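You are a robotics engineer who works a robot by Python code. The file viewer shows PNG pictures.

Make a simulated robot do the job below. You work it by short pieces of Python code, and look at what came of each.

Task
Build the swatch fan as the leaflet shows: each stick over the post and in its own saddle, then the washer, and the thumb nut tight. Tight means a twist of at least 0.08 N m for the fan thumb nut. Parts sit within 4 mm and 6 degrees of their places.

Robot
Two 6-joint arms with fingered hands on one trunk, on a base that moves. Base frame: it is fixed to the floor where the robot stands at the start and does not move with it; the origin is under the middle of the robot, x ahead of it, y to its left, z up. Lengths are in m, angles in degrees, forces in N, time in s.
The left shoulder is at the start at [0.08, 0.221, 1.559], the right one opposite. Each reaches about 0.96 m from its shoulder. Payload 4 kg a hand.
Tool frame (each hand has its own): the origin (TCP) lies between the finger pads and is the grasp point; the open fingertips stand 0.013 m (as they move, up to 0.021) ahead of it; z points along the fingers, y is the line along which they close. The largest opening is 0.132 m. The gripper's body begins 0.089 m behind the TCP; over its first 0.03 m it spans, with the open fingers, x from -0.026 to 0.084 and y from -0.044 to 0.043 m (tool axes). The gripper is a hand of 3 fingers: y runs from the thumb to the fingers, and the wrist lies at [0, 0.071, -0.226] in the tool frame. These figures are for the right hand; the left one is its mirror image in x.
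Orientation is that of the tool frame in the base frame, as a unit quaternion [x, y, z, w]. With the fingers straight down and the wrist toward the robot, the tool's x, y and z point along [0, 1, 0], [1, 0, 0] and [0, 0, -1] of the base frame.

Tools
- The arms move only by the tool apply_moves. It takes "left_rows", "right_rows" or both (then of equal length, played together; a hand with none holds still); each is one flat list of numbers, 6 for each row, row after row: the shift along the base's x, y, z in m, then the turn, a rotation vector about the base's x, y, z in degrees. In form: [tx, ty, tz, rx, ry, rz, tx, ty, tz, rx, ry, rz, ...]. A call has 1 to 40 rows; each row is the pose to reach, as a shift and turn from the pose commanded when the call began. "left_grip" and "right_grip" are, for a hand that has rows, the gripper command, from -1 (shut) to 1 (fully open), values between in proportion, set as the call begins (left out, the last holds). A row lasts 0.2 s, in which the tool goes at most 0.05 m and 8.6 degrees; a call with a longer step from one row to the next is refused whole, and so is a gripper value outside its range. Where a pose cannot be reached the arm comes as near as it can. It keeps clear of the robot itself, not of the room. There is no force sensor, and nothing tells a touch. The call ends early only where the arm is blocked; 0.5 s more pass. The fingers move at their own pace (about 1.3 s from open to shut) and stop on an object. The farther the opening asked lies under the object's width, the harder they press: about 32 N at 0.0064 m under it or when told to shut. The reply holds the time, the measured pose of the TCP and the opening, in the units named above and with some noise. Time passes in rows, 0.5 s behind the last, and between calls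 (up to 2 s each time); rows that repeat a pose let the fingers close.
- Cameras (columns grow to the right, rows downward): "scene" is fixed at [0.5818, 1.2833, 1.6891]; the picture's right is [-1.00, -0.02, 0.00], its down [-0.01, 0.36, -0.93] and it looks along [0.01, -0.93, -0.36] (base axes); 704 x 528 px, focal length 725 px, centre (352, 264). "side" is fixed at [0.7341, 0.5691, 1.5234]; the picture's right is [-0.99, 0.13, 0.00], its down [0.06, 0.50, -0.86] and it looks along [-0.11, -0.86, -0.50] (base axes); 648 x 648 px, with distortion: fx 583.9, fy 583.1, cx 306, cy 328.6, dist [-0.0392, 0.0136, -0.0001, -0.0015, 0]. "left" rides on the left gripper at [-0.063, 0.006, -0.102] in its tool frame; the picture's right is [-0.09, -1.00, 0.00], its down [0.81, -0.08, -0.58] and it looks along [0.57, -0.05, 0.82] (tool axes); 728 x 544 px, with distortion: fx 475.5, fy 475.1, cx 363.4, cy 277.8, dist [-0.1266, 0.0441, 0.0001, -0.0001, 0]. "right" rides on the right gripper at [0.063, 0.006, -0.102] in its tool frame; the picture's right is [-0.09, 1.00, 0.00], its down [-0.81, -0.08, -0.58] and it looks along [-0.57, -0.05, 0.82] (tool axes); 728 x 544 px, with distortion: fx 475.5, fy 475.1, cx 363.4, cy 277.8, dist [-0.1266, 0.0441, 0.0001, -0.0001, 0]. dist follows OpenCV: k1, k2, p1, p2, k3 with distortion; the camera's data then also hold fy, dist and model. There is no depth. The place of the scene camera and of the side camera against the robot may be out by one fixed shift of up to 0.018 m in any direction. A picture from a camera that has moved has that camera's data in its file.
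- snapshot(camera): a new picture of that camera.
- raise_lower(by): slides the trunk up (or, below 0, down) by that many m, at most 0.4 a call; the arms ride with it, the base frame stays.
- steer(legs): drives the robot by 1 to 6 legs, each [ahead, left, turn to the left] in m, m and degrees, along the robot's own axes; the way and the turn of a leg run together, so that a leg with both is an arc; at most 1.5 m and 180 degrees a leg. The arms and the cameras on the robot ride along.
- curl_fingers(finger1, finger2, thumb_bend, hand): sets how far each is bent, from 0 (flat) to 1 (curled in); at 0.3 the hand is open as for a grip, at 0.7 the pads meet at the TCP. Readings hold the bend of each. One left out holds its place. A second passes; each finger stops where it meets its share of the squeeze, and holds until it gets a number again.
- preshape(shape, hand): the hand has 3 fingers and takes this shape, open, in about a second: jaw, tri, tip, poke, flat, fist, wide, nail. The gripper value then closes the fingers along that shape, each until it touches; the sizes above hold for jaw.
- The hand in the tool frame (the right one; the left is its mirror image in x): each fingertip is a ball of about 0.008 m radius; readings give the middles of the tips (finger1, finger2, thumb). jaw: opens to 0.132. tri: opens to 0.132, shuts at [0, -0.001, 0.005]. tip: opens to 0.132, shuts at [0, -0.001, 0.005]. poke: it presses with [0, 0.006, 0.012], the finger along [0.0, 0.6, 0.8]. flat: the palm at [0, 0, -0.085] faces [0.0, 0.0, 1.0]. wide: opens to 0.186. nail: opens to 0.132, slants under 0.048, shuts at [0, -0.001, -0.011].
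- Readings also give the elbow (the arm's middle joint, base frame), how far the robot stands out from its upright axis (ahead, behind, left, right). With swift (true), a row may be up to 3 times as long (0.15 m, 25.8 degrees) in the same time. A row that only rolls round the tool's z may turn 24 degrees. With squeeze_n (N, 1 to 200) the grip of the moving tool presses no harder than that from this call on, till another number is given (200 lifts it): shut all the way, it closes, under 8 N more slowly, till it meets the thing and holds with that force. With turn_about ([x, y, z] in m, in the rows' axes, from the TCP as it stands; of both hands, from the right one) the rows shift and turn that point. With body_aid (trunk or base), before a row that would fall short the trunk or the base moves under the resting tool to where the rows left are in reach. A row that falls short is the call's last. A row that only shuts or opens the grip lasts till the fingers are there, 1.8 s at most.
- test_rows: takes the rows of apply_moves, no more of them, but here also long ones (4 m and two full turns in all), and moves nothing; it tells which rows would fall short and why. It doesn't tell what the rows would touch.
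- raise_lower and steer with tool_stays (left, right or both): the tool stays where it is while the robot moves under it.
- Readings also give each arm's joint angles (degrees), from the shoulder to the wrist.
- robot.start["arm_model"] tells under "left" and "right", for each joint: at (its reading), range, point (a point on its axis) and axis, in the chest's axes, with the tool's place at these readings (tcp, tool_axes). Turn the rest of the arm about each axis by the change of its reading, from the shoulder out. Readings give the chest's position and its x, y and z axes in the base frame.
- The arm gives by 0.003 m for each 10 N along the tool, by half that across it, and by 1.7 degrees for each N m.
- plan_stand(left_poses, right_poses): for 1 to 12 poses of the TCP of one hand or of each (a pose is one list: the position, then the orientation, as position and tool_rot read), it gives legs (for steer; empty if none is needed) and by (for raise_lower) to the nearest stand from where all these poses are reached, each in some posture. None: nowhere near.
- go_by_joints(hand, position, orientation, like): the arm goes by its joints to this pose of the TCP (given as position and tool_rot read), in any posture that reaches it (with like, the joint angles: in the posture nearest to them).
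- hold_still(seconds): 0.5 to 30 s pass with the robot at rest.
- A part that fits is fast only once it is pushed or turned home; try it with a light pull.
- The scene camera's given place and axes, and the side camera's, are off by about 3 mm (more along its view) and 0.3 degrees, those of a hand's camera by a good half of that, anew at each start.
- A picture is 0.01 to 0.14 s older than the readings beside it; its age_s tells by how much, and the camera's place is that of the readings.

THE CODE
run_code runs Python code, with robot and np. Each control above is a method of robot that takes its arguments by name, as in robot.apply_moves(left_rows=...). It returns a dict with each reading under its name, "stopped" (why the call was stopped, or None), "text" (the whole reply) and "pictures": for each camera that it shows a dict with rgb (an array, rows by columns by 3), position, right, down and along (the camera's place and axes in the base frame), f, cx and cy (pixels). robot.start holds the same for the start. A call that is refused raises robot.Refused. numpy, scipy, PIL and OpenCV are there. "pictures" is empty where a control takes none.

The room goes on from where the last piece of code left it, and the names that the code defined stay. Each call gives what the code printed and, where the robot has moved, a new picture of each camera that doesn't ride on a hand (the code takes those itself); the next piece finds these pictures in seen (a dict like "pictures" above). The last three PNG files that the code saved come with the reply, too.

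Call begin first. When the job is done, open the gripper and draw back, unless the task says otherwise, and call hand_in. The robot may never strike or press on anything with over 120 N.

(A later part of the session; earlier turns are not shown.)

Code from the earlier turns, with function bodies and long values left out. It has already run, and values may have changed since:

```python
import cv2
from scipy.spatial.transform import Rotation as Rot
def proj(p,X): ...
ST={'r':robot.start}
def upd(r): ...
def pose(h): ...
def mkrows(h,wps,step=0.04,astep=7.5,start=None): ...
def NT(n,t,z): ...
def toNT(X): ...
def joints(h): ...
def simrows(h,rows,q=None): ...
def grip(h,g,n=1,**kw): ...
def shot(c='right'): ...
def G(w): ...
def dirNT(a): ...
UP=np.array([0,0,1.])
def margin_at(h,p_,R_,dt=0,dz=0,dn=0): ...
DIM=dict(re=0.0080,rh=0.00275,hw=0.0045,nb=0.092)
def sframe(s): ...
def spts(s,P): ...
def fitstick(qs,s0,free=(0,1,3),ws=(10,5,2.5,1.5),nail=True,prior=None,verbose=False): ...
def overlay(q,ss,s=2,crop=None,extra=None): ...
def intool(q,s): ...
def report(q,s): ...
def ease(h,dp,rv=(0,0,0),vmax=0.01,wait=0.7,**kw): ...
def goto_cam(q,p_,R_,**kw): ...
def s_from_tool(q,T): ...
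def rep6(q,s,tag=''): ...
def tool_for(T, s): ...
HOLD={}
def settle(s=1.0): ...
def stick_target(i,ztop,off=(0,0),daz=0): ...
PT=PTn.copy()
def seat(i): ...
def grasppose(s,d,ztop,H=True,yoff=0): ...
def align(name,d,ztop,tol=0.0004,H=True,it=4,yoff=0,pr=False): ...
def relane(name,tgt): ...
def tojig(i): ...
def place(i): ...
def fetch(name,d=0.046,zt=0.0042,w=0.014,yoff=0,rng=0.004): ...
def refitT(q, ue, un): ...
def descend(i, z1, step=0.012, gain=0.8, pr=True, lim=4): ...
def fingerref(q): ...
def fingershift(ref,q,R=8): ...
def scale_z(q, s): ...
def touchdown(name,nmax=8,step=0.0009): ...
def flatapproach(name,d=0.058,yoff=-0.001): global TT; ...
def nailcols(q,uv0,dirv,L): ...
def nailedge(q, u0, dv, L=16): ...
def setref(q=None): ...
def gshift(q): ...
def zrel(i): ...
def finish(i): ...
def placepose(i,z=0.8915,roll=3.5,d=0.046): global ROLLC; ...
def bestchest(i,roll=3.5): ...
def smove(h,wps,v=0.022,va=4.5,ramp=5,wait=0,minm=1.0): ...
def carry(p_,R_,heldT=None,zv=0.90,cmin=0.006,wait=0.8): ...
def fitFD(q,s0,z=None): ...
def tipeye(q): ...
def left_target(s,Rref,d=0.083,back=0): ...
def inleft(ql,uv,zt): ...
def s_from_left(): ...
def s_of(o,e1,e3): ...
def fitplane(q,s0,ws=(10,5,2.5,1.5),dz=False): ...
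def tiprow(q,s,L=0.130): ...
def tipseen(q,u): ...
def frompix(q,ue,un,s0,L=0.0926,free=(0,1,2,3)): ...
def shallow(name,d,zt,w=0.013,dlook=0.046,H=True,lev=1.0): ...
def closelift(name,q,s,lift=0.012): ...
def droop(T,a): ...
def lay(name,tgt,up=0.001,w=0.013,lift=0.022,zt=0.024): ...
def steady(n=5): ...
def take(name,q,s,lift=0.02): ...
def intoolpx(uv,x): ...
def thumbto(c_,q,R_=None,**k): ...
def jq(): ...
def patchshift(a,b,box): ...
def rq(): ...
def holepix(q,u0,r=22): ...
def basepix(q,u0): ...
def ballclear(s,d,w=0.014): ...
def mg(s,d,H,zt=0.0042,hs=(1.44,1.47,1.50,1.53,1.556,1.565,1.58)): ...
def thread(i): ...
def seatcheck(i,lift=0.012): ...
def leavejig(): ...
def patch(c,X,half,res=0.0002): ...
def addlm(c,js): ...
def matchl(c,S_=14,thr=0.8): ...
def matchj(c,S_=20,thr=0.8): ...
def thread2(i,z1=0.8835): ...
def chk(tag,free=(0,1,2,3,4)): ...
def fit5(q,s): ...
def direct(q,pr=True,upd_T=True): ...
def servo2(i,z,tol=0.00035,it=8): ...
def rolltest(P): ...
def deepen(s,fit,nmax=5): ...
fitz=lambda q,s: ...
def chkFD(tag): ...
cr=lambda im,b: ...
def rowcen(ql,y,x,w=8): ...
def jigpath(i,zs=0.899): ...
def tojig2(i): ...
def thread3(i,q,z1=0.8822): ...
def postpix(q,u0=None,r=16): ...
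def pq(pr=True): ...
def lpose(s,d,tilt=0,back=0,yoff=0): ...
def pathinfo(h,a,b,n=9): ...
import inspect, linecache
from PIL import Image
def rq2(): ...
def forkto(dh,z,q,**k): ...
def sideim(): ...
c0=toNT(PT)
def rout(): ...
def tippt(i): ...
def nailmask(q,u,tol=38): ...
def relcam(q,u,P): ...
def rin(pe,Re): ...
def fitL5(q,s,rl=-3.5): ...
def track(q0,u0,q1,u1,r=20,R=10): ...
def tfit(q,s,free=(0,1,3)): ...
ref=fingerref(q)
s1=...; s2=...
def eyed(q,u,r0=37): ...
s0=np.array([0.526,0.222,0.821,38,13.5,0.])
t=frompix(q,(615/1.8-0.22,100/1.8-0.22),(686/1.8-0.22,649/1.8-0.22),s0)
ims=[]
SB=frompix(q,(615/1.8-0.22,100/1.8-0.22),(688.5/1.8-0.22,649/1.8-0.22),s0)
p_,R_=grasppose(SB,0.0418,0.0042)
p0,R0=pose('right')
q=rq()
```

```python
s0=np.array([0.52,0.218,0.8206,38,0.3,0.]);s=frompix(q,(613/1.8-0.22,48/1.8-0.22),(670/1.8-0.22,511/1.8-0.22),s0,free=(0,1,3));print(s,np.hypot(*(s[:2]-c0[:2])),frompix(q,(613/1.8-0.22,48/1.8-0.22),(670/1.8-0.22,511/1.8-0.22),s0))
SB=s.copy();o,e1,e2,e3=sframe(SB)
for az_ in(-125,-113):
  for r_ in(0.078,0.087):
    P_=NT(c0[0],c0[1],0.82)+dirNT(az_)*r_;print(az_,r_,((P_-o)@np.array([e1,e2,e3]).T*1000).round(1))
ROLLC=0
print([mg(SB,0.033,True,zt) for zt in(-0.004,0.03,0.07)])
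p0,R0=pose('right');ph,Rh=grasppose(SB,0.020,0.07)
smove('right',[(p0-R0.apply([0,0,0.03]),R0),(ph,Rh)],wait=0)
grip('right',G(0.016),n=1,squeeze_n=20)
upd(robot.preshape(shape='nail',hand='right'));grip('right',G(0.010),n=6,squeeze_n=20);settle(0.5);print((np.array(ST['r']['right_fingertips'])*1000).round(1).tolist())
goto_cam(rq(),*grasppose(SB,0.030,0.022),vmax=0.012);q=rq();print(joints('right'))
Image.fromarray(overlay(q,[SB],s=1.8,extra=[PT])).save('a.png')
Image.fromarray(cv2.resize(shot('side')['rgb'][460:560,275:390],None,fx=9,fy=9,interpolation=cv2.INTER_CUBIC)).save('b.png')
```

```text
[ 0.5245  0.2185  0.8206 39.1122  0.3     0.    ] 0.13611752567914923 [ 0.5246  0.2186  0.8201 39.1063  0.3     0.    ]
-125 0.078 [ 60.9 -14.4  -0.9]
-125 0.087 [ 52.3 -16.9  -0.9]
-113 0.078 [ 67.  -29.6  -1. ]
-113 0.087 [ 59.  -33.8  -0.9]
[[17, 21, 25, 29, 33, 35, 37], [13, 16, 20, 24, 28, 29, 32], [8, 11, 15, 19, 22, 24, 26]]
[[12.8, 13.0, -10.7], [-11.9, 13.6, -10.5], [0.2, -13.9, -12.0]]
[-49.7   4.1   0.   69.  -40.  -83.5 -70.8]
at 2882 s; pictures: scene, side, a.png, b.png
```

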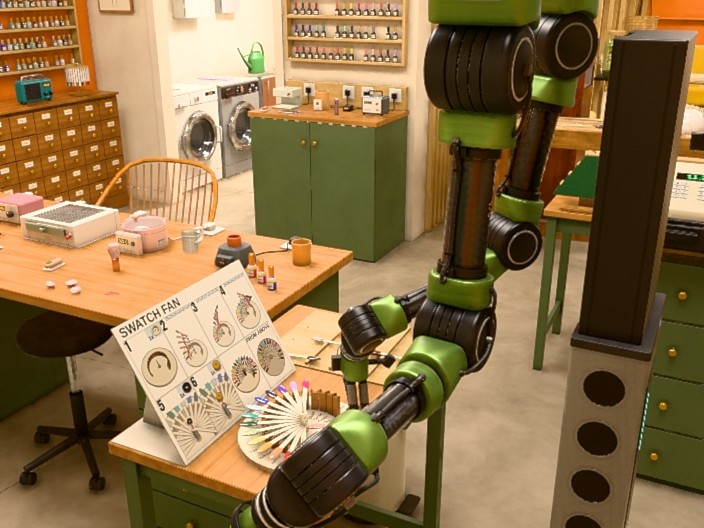

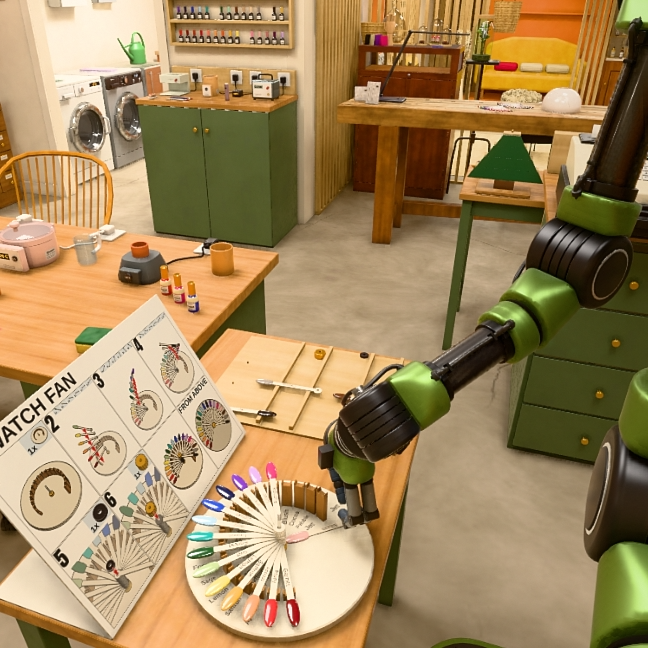

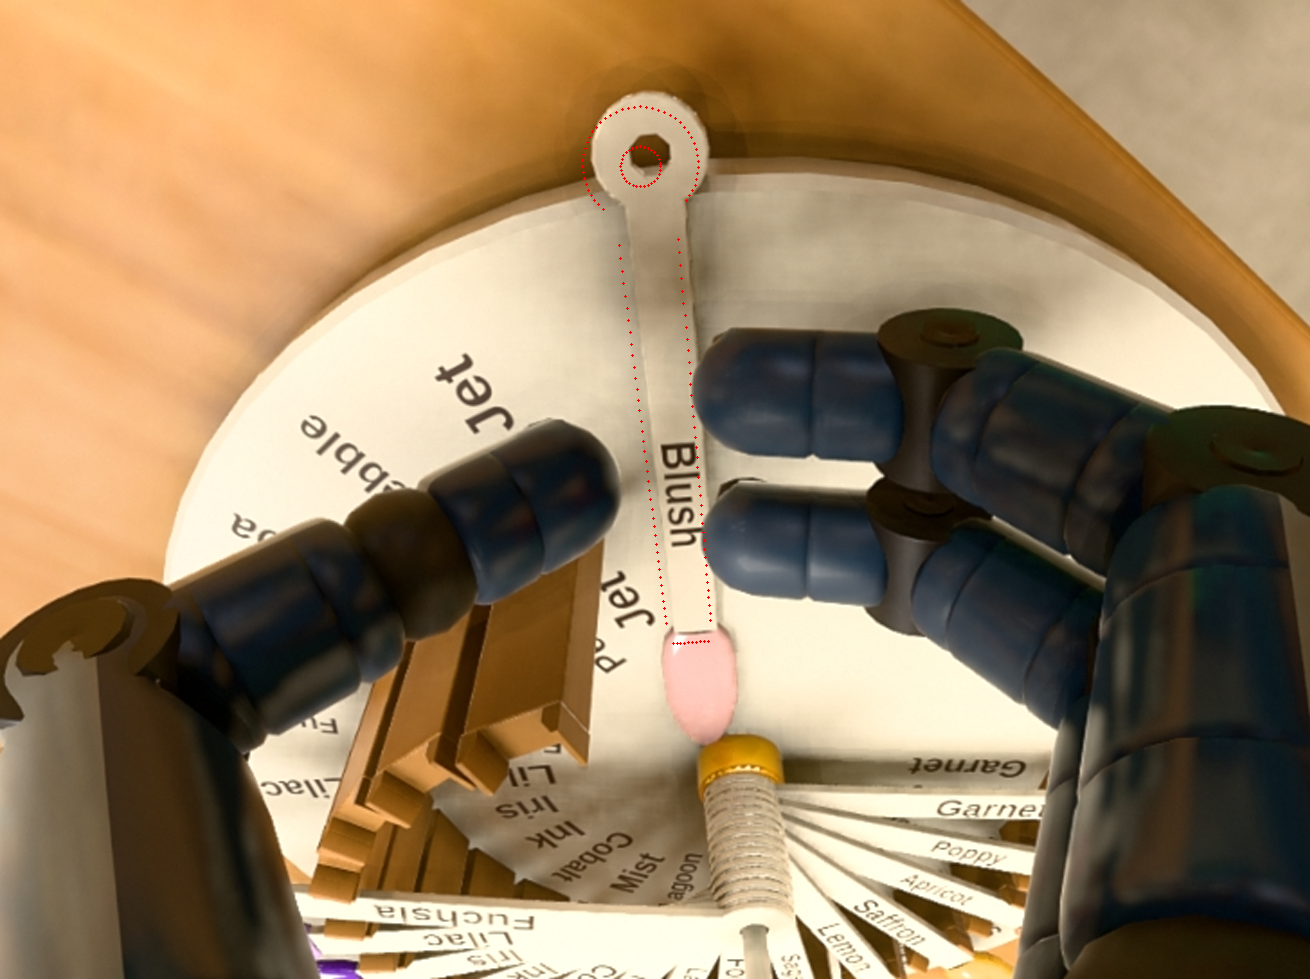

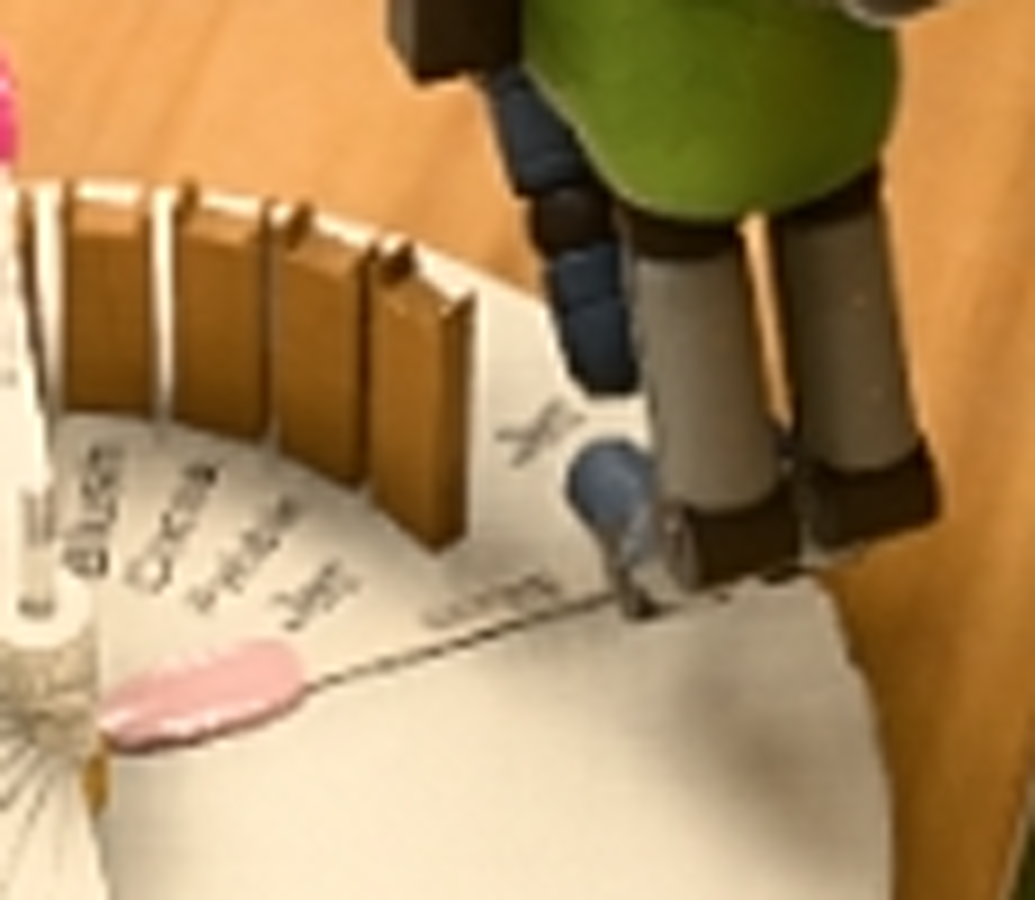

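```python
SB=frompix(q,(650/1.8-0.22,154/1.8-0.22),(696/1.8-0.22,631/1.8-0.22),SB,free=(0,1,3));print(SB)
goto_cam(q,*grasppose(SB,0.036,0.006,True,0.0003));q=rq()
qT=q;u=proj(q,spts(SB,np.array([[0,0],[0.0926,0]])));ue=holepix(q,u[0],22);print(u,ue)
s,i=fitstick(q,SB,free=(0,1,3),ws=(8,4,2));print(s,i);report(q,s)
goto_cam(q,*grasppose(s,0.036,0.0005,True,0.0003));q=rq();s,i=fitstick(q,s,free=(0,1,3),ws=(8,4,2));print(s,i);report(q,s)
Image.fromarray(overlay(q,[s],s=1.8,extra=[PT])).save('a.png')
```

```text
[ 0.5221  0.2185  0.8206 39.0033  0.3     0.    ]
[[351.658   83.2973]
 [381.0211 380.7873]] [351.3631  84.7803]
[ 0.5224  0.2187  0.8206 38.8544  0.3     0.    ] {'n': [25, 32, 61, 2], 'med': [0.32, 0.17, 0.71, 0.14], 'mad': 0.4}
hole in tool mm [35.7  0.9  5. ] mid y,z [0.59 4.9 ] yaw -0.44 pitch 0.13
[ 0.5217  0.218   0.8206 39.2367  0.3     0.    ] {'n': [25, 32, 66, 4], 'med': [-0.22, 0.03, 0.31, 2.24], 'mad': 0.41}
hole in tool mm [35.4 -0.1  2.4] mid y,z [0.1 2.2] yaw 0.35 pitch 0.35
at 2886 s; pictures: scene, side, a.png
```

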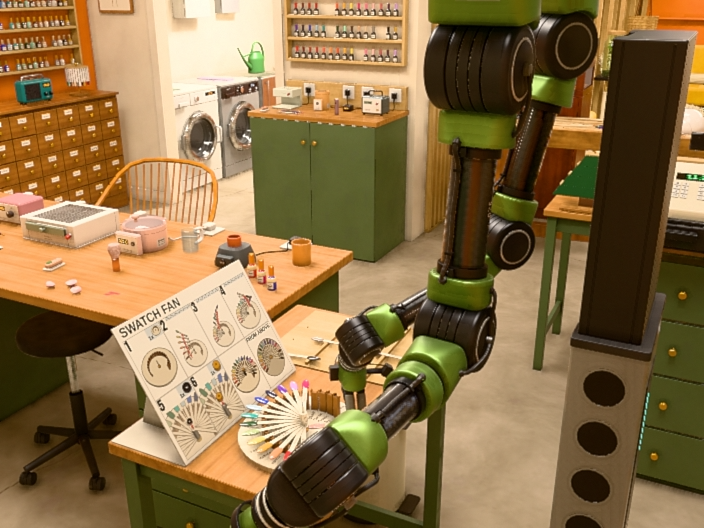

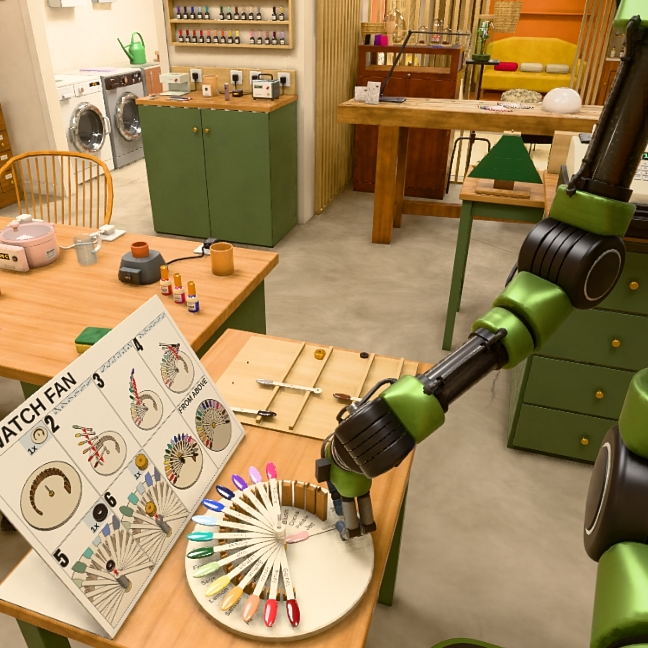

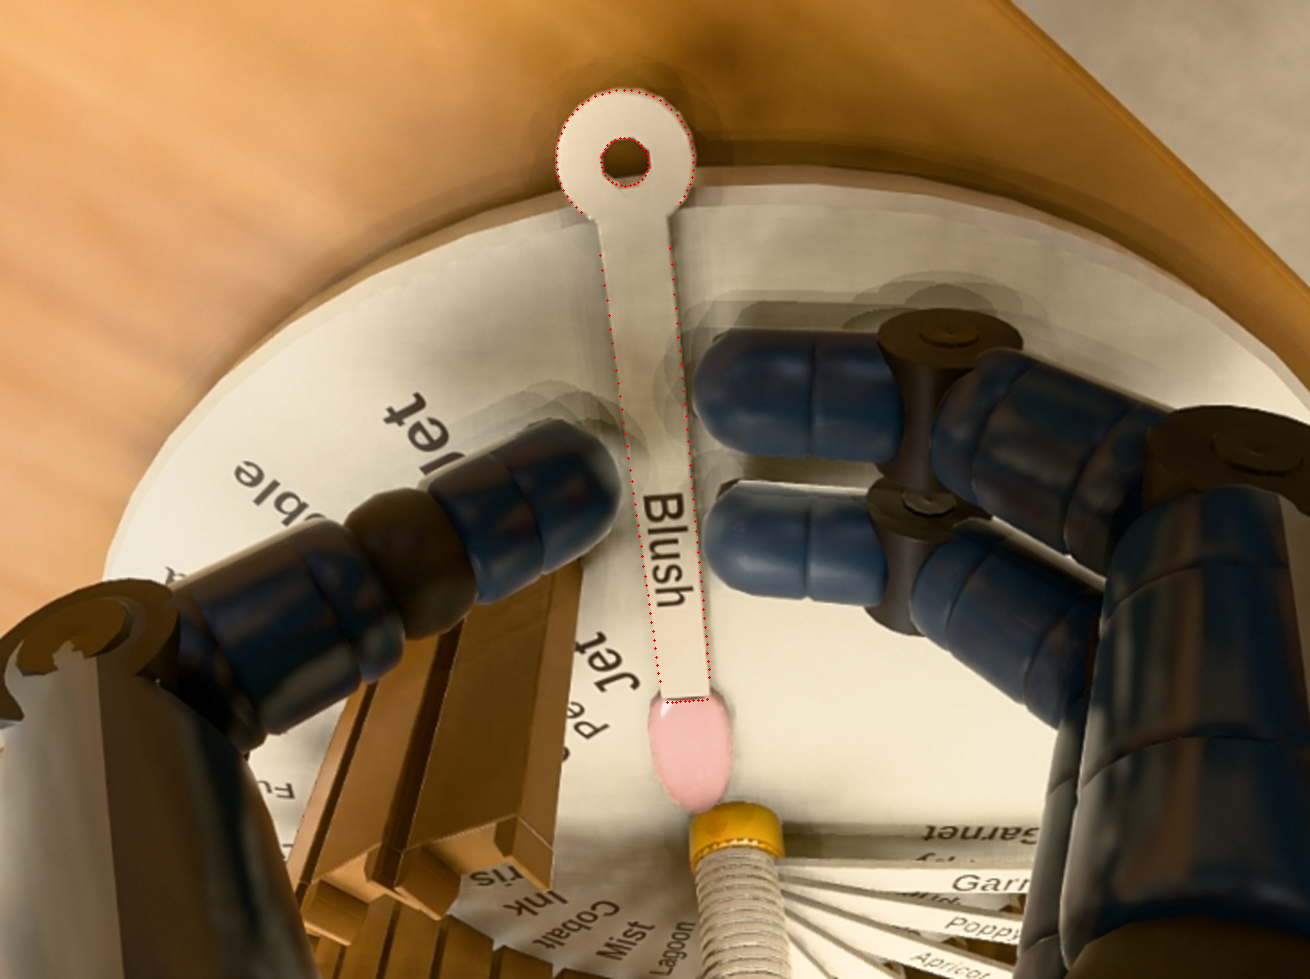

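```python
ref=fingerref(q);box=(322,345,358,395);last=q
for k in range(8):
    ease('right',-UP*0.001,wait=0.4);q=rq();ps=patchshift(last,q,box);last=q;f=fingershift(ref,q)
    print(k,'tcp %.4f'%q['tp'][2],ps,f.round(2).tolist())
    if q['tp'][2]<0.819 and ps is not None and ps[1]<0.8 and np.abs(f).max()>0.3: break
s,i=fitstick(q,s,free=(0,1,3),ws=(8,4,2));report(q,s)
Image.fromarray(overlay(q,[s],s=1.8)).save('a.png')
```

```text
0 tcp 0.8197 (np.float64(-1.33), np.float64(3.61)) [[-0.06, 0.18], [-0.02, 0.22], [-2.96, 1.95]]
1 tcp 0.8197 (np.float64(0.07), np.float64(0.21)) [[0.1, -0.04], [-0.05, 0.2], [-3.05, 1.91]]
2 tcp 0.8193 (np.float64(1.87), np.float64(3.44)) [[-0.11, 0.18], [-0.01, 0.36], [-0.12, 0.01]]
3 tcp 0.8192 (np.float64(-2.01), np.float64(1.75)) [[-0.11, 0.2], [-0.03, 0.39], [-0.45, -0.01]]
4 tcp 0.8167 (np.float64(-0.1), np.float64(3.66)) [[0.1, 0.04], [-0.02, 0.43], [-3.09, 0.98]]
5 tcp 0.8167 (np.float64(0.22), np.float64(2.38)) [[0.07, 0.05], [-0.0, 0.48], [-5.35, 2.06]]
6 tcp 0.8165 (np.float64(-0.78), np.float64(0.16)) [[0.09, 0.0], [-0.0, 0.48], [-7.24, 2.71]]
hole in tool mm [35.4 -0.5 -4.1] mid y,z [-0.25 -4.29] yaw 0.39 pitch 0.27
at 2894 s; pictures: scene, side, a.png
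```

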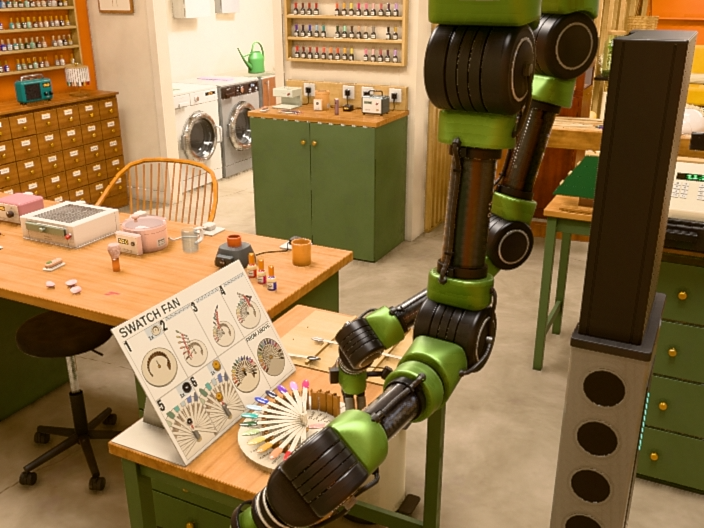

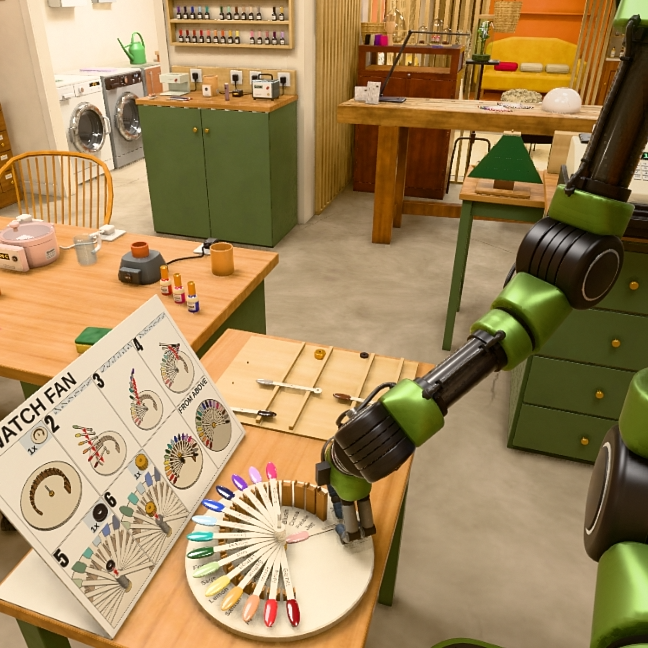

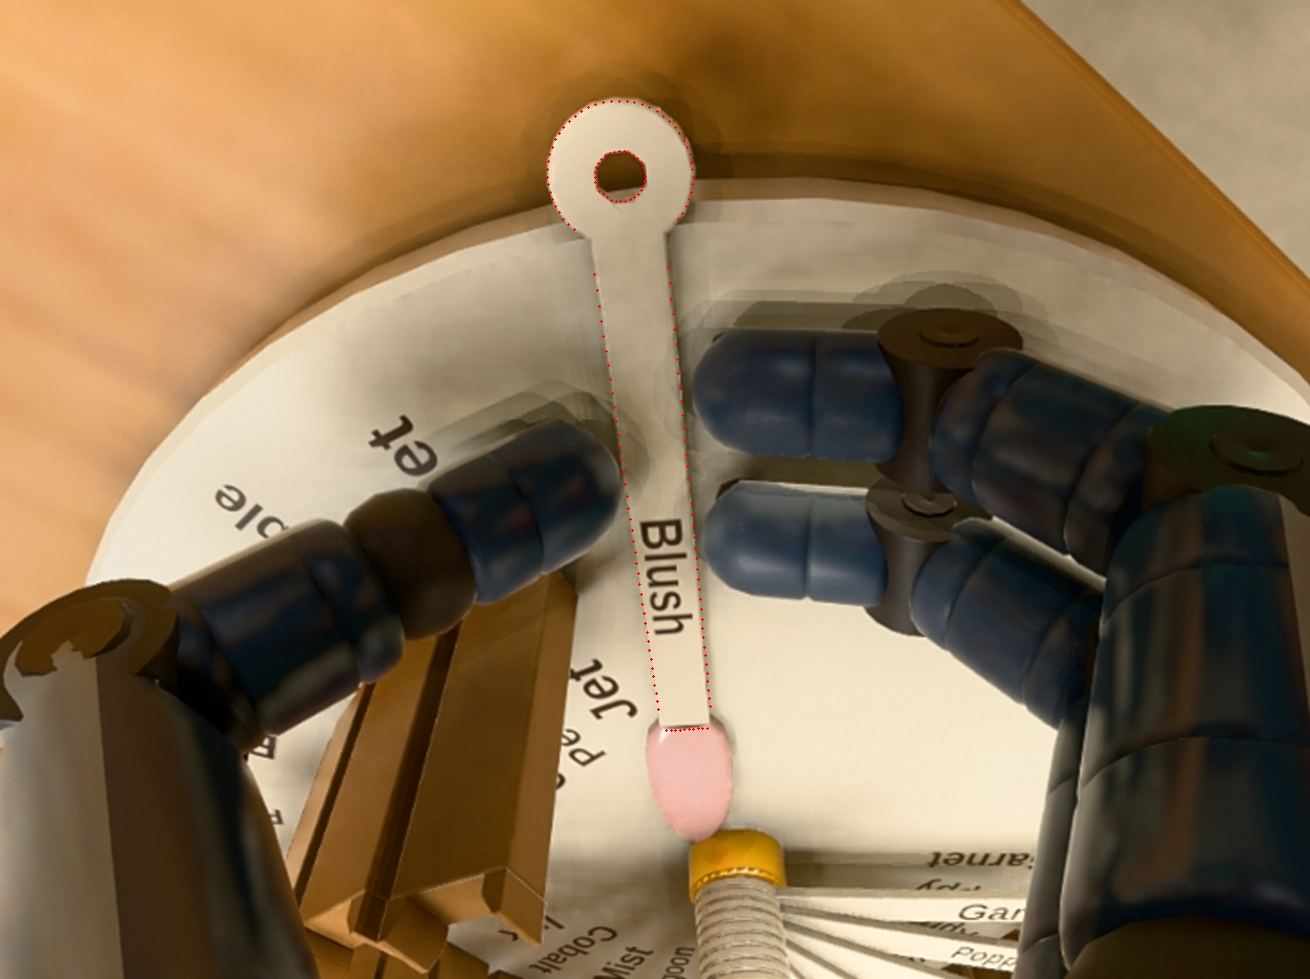

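```python
box=(318,360,358,410);last=rq()
for k in range(1):
    ease('right',-UP*0.001,wait=0.5);q=rq();ps=patchshift(last,q,box);last=q;f=fingershift(ref,q)
    print(k,'tcp %.4f'%q['tp'][2],ps,f.round(2).tolist(),(np.array(ST['r']['right_fingertips'])*1000).round(1).tolist())
s,i=fitstick(q,s,free=(0,1,2,3),ws=(4,2));report(q,s);print(s)
Image.fromarray(overlay(q,[s],s=3,crop=(230,140,500,420))).save('a.png')
```

```text
0 tcp 0.8167 (np.float64(0.66), np.float64(-0.79)) [[-0.06, 0.16], [0.01, 0.47], [-6.07, 1.92]] [[12.8, 13.0, -10.7], [-11.9, 13.6, -10.5], [0.2, -13.9, -12.0]]
hole in tool mm [35.1 -0.5 -2.6] mid y,z [-0.2  -2.79] yaw 0.44 pitch 0.23
[ 0.5239  0.2186  0.8194 39.2075  0.3     0.    ]
at 2896 s; pictures: scene, side, a.png
```

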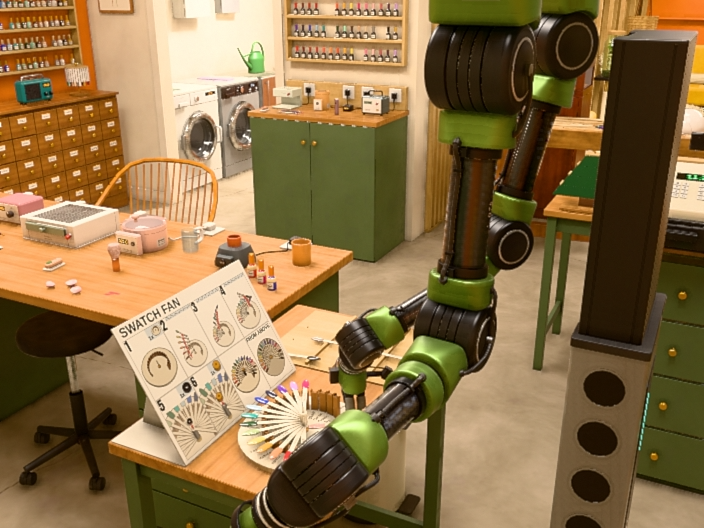

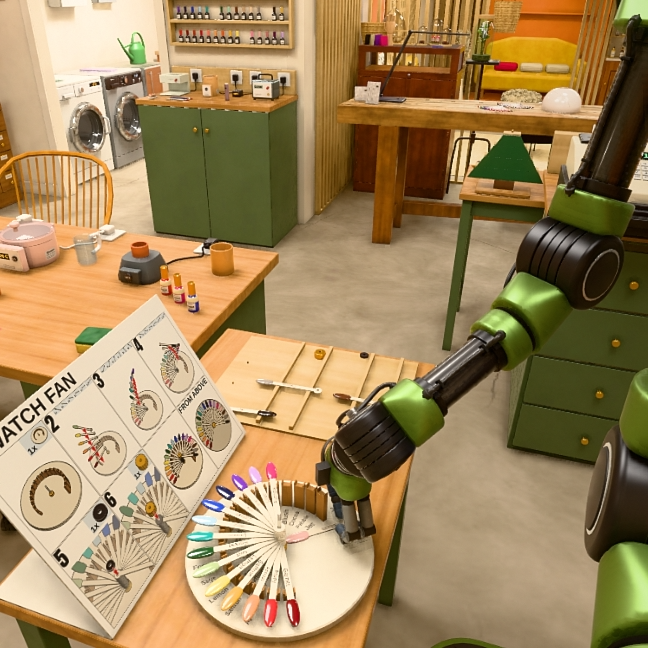

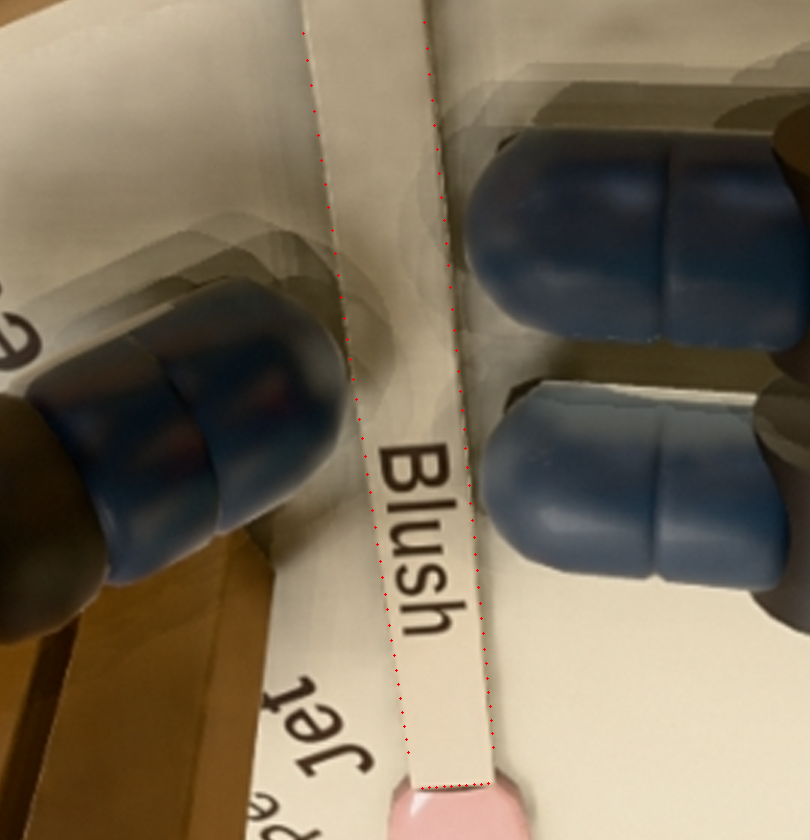

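```python
ease('right',UP*0.0008,wait=0.4);q0=rq()
grip('right',-1,squeeze_n=4);settle(1.0)
q1=rq();print((np.array(ST['r']['right_fingertips'])*1000).round(1).tolist())
ease('right',(0,0,0.007),wait=1.0)
q2=rq();print((np.array(ST['r']['right_fingertips'])*1000).round(1).tolist())
Image.fromarray(np.hstack([overlay(x,[],s=1.7,crop=(230,0,510,500)) for x in(q0,q1,q2)])).save('a.png')
Image.fromarray(cv2.resize(shot('side')['rgb'][470:570,275:390],None,fx=9,fy=9,interpolation=cv2.INTER_CUBIC)).save('b.png')
```

```text
[[12.1, 3.7, -11.5], [-11.8, 4.3, -12.5], [-0.2, -5.2, -14.2]]
[[12.2, 2.8, -12.0], [-12.8, 2.1, -11.1], [-0.3, -4.5, -13.4]]
at 2902 s; pictures: scene, side, a.png, b.png
```

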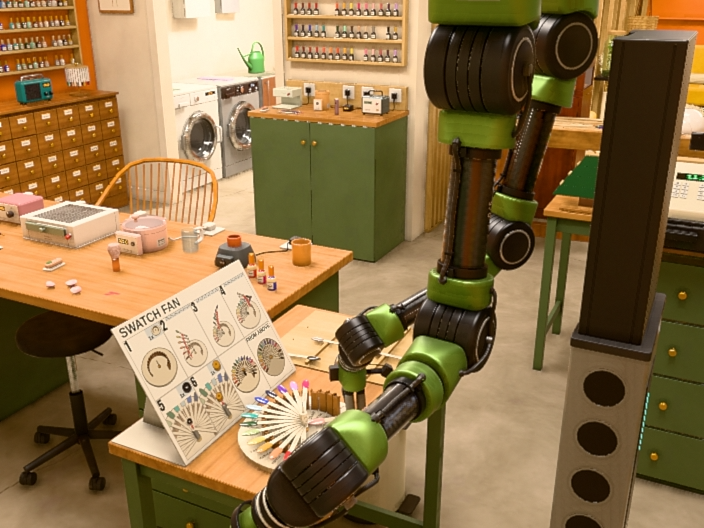

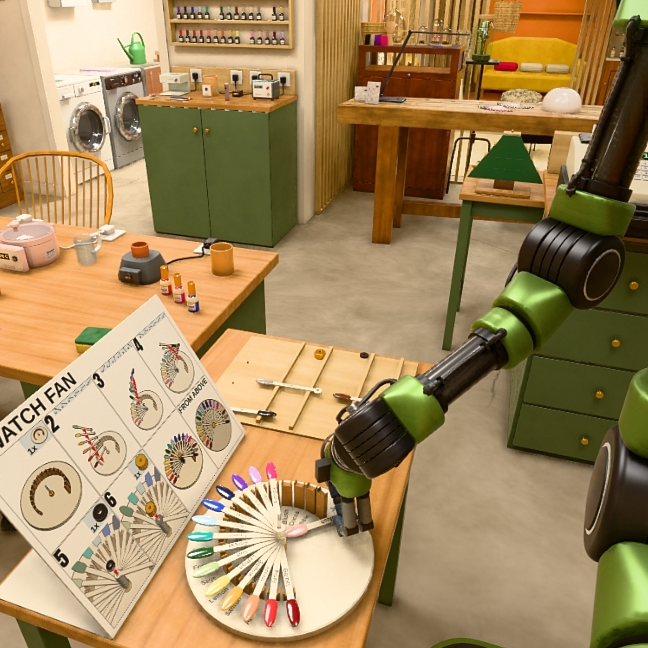

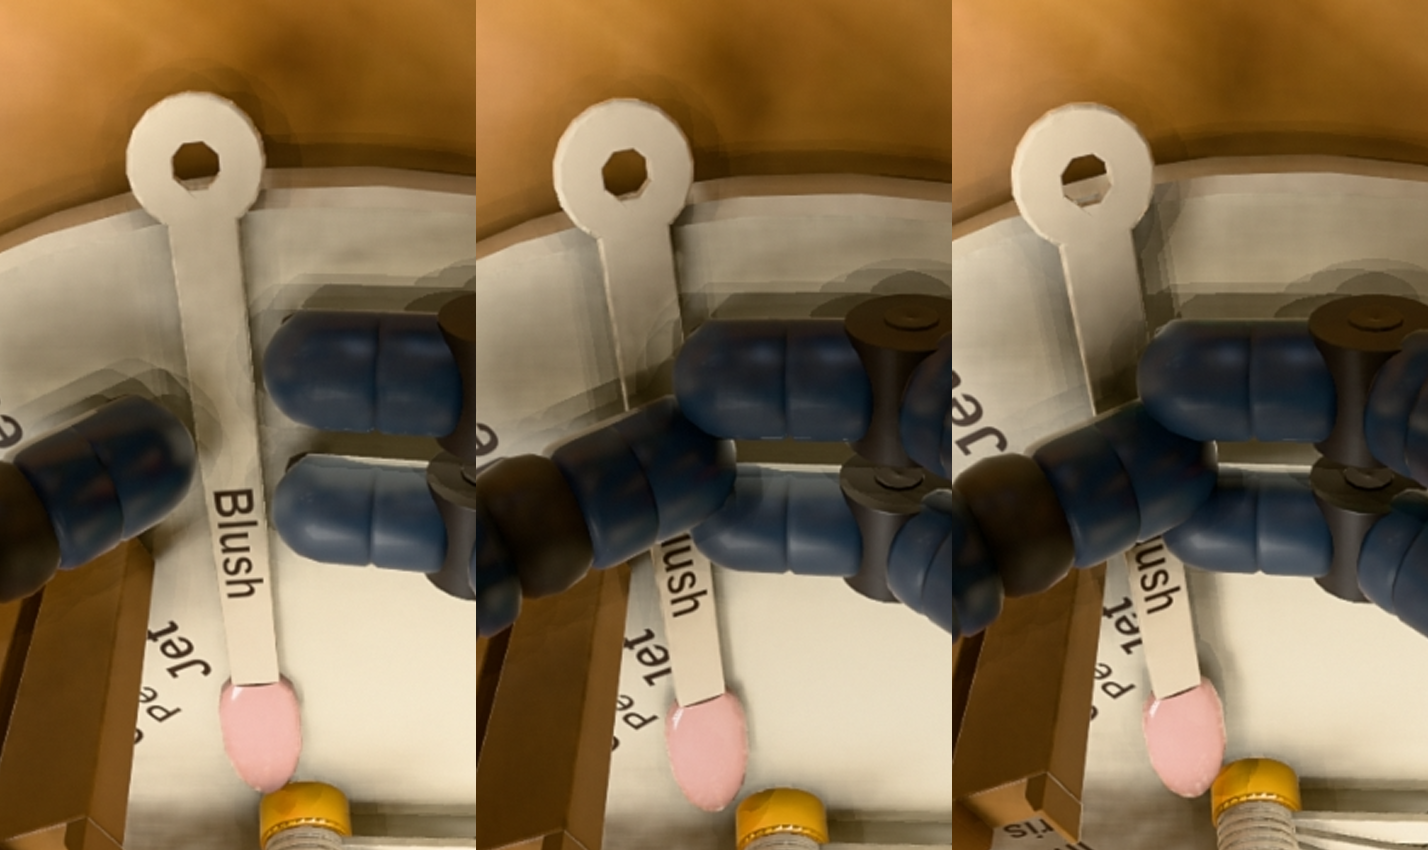

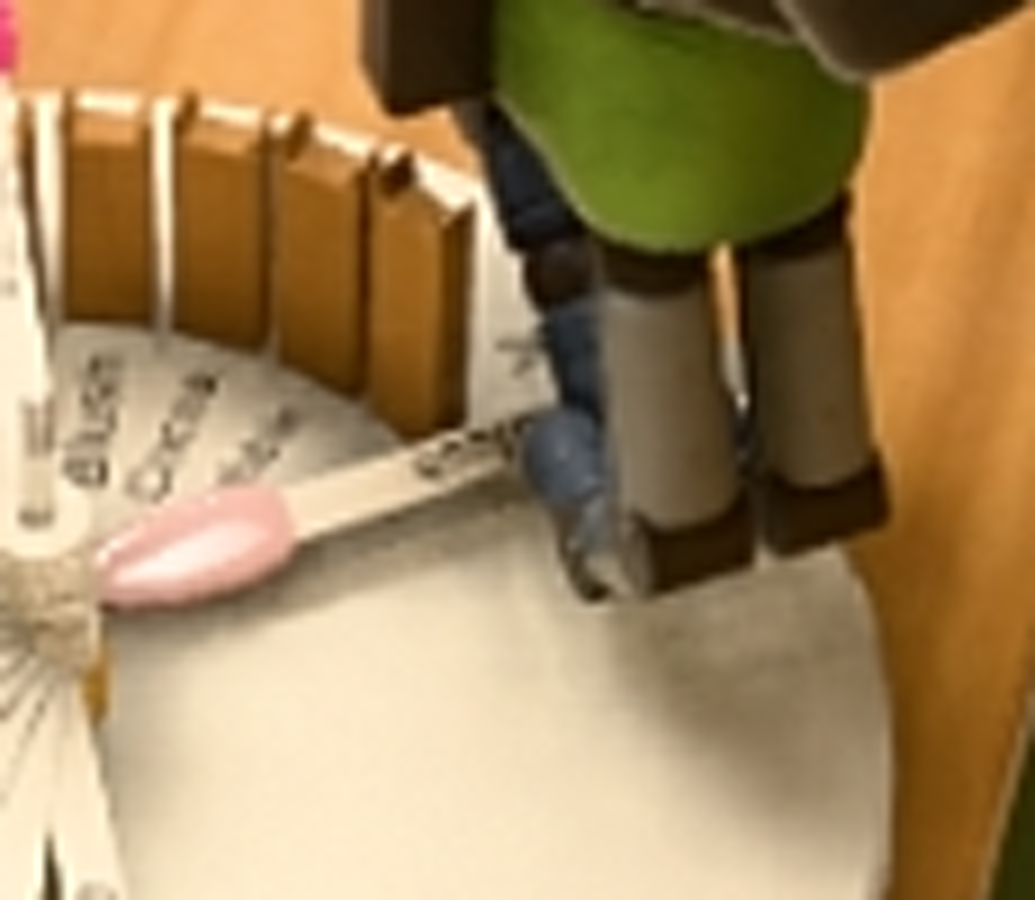

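```python
o,e1,e2,e3=sframe(SB)
ease('right',-e1*0.010+e2*0.003+UP*0.004,vmax=0.005,wait=0.6);q3=rq();print(patchshift(q2,q3,(290,75,330,130)),patchshift(q2,q3,(345,395,390,430)))
ease('right',UP*0.03,vmax=0.012,wait=1.0);q4=rq();print(patchshift(q3,q4,(290,75,330,130)),patchshift(q3,q4,(345,395,390,430)),(np.array(ST['r']['right_fingertips'])*1000).round(1).tolist())
T=(np.array([0.0345,-0.003,-0.006]),np.array([-1.,0,0]),np.array([0,0,-1.]));s0=s_from_tool(q4,T);s0[5]=-20
s,i=fitstick(q4,s0,free=(0,1,3),ws=(14,8));s,i=fitstick(q4,s,free=(0,1,2,3,4,5),ws=(6,3,1.5));print(s,i);rep6(q4,s)
Image.fromarray(overlay(q4,[s],s=1.8)).save('a.png')
```

```text
(np.float64(-0.01), np.float64(0.26)) (np.float64(0.12), np.float64(-0.06))
(np.float64(-0.33), np.float64(0.11)) (np.float64(0.01), np.float64(-0.14)) [[12.2, 2.8, -12.0], [-12.8, 2.1, -11.1], [-0.3, -4.5, -13.4]]
[  0.5161   0.2159   0.8576  36.5523  -0.1807 -22.7056] {'n': [0, 7, 12, 9], 'med': [None, -0.0, 0.11, -0.02], 'mad': 0.15}
 t 2906.7 w 0.0 hole [31.4 -3.2 -2.2] mid [-4.5 -2.1] yaw -2.3 pitch -0.2 roll -22.5 [ 2.8  2.1 -4.5]
at 2907 s; pictures: scene, side, a.png
```

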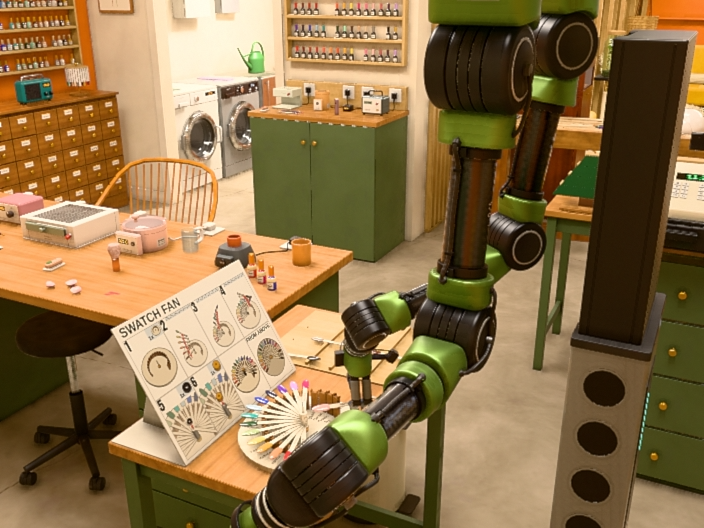

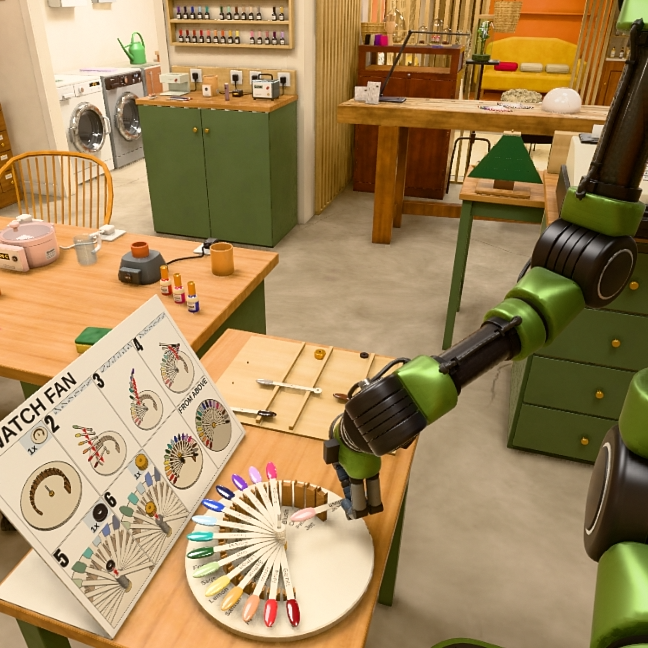

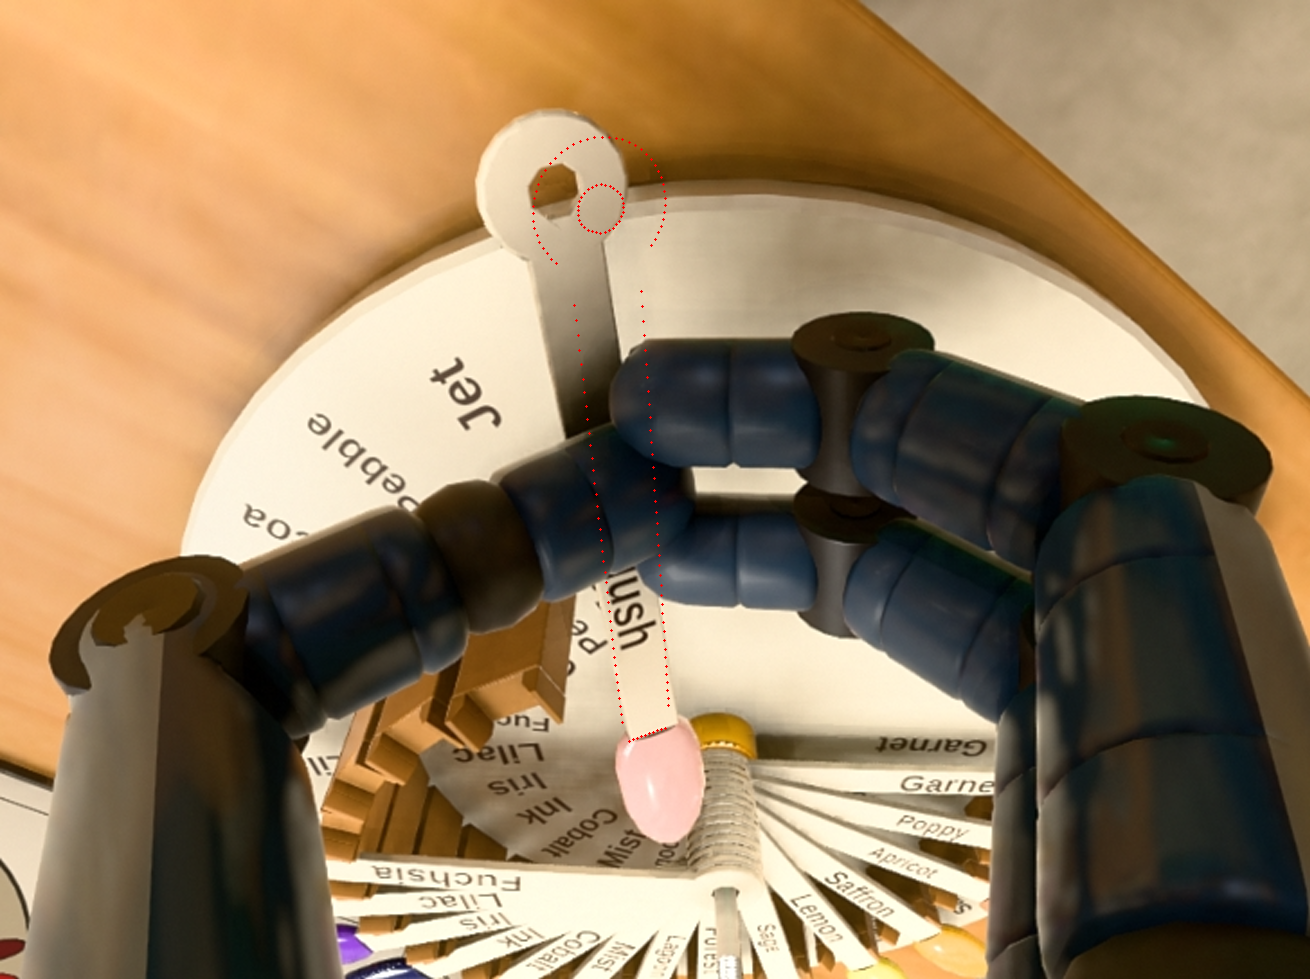

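```python
for pt in(-3,0,3):
    s0=np.array([0.513,0.21,0.861,38,pt,-22.]);t=frompix(q4,(555/1.8-0.22,191/1.8-0.22),(653/1.8-0.22,733/1.8-0.22),s0)
    u=proj(q4,spts(t,np.array([[DIM['re'],0],[-DIM['re'],0],[0.1305,0]])))*1.8+0.4;print(pt,t.round(4),np.linalg.norm(u[0]-u[1]),u[2])
    t2,i=fitstick(q4,t,free=(0,1,2,3,4,5),ws=(3,1.5));print('   ',t2.round(4),i);rep6(q4,t2)
    if pt==0: sN=t2.copy()
Image.fromarray(np.hstack([overlay(q4,[sN],s=6,crop=(255,50,365,200)),overlay(q4,[sN],s=6,crop=(310,325,420,475))])).save('a.png')
```

```text
-3 [  0.5148   0.21     0.8659  39.7924  -3.     -22.    ] 152.86138262465664 [673.9487 845.7761]
    [  0.5158   0.2101   0.863   40.0674  -1.7669 -20.7995] {'n': [19, 32, 24, 10], 'med': [0.02, 0.21, 0.08, -0.06], 'mad': 0.29}
 t 2906.7 w 0.0 hole [35.3 -7.6 -7.6] mid [-6.9 -6.6] yaw 1.2 pitch -1.8 roll -20.6 [ 2.8  2.1 -4.5]
0 [  0.5166   0.2104   0.8597  40.2319   0.     -22.    ] 145.03501133446892 [675.3045 853.0443]
    [  0.5158   0.2101   0.863   40.0668  -1.7648 -20.765 ] {'n': [19, 31, 24, 10], 'med': [0.0, 0.18, 0.08, -0.06], 'mad': 0.29}
 t 2906.7 w 0.0 hole [35.4 -7.6 -7.7] mid [-6.9 -6.6] yaw 1.2 pitch -1.8 roll -20.6 [ 2.8  2.1 -4.5]
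3 [  0.5183   0.2107   0.8537  40.6715   3.     -22.    ] 138.15678279778828 [676.6526 860.2681]
    [  0.5158   0.2101   0.8632  40.053   -1.8602 -20.6585] {'n': [19, 30, 23, 10], 'med': [0.01, 0.22, 0.12, -0.05], 'mad': 0.3}
 t 2906.7 w 0.0 hole [35.4 -7.6 -7.8] mid [-6.9 -6.7] yaw 1.2 pitch -1.9 roll -20.5 [ 2.8  2.1 -4.5]
at 2907 s; pictures: a.png
```

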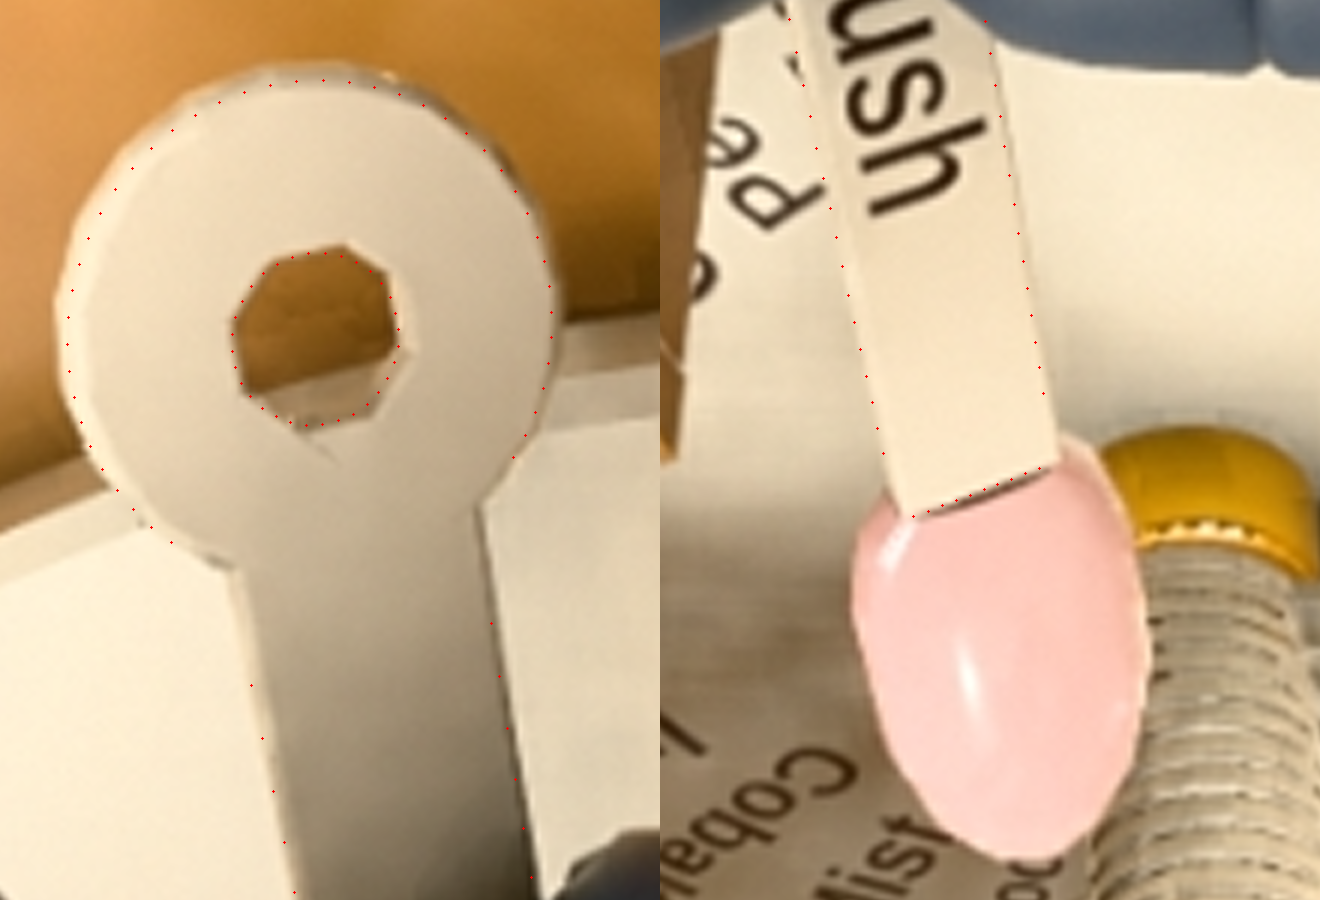

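```python
HOLD.clear();HOLD.update(name='Blush',T=intool(q4,sN));TN=HOLD['T'];qN=q4
W_=[np.array(x) for x in([0.516,0.211,0.897,38,0,-10],[0.53,0.225,0.899,30,0,0],[0.57,0.26,0.90,0,0,0],[0.60,0.29,0.90,-40,0,0])]+[stick_target(14,0.90)]
wps=[tool_for(TN,x) for x in W_];print(simrows('right',mkrows('right',wps,0.02,4,start=pose('right')))[0],[round(float(margin_at('right',*tool_for(TN,stick_target(14,z)))[0])) for z in(0.90,0.863)])
smove('right',wps,v=0.02,va=4.5,wait=0.8)
q=rq();print(patchshift(qN,q,(290,85,330,130)),patchshift(qN,q,(345,395,385,440)),joints('right'))
s=s_from_tool(q,TN);print(s)
Image.fromarray(overlay(q,[s,stick_target(13,seat(13)+0.0024)],s=1.8,extra=[PT])).save('a.png')
Image.fromarray(cv2.resize(shot('side')['rgb'][440:560,220:340],None,fx=9,fy=9,interpolation=cv2.INTER_CUBIC)).save('b.png')
```

```text
13.982221716791926 [16, 24]
None (np.float64(2.21), np.float64(-1.93)) [-37.2  14.7   0.   66.8   6.9 -99.2  26.2]
[  0.6248   0.3114   0.9005 -77.1102   0.2182   0.2936]
at 2915 s; pictures: scene, side, a.png, b.png
```

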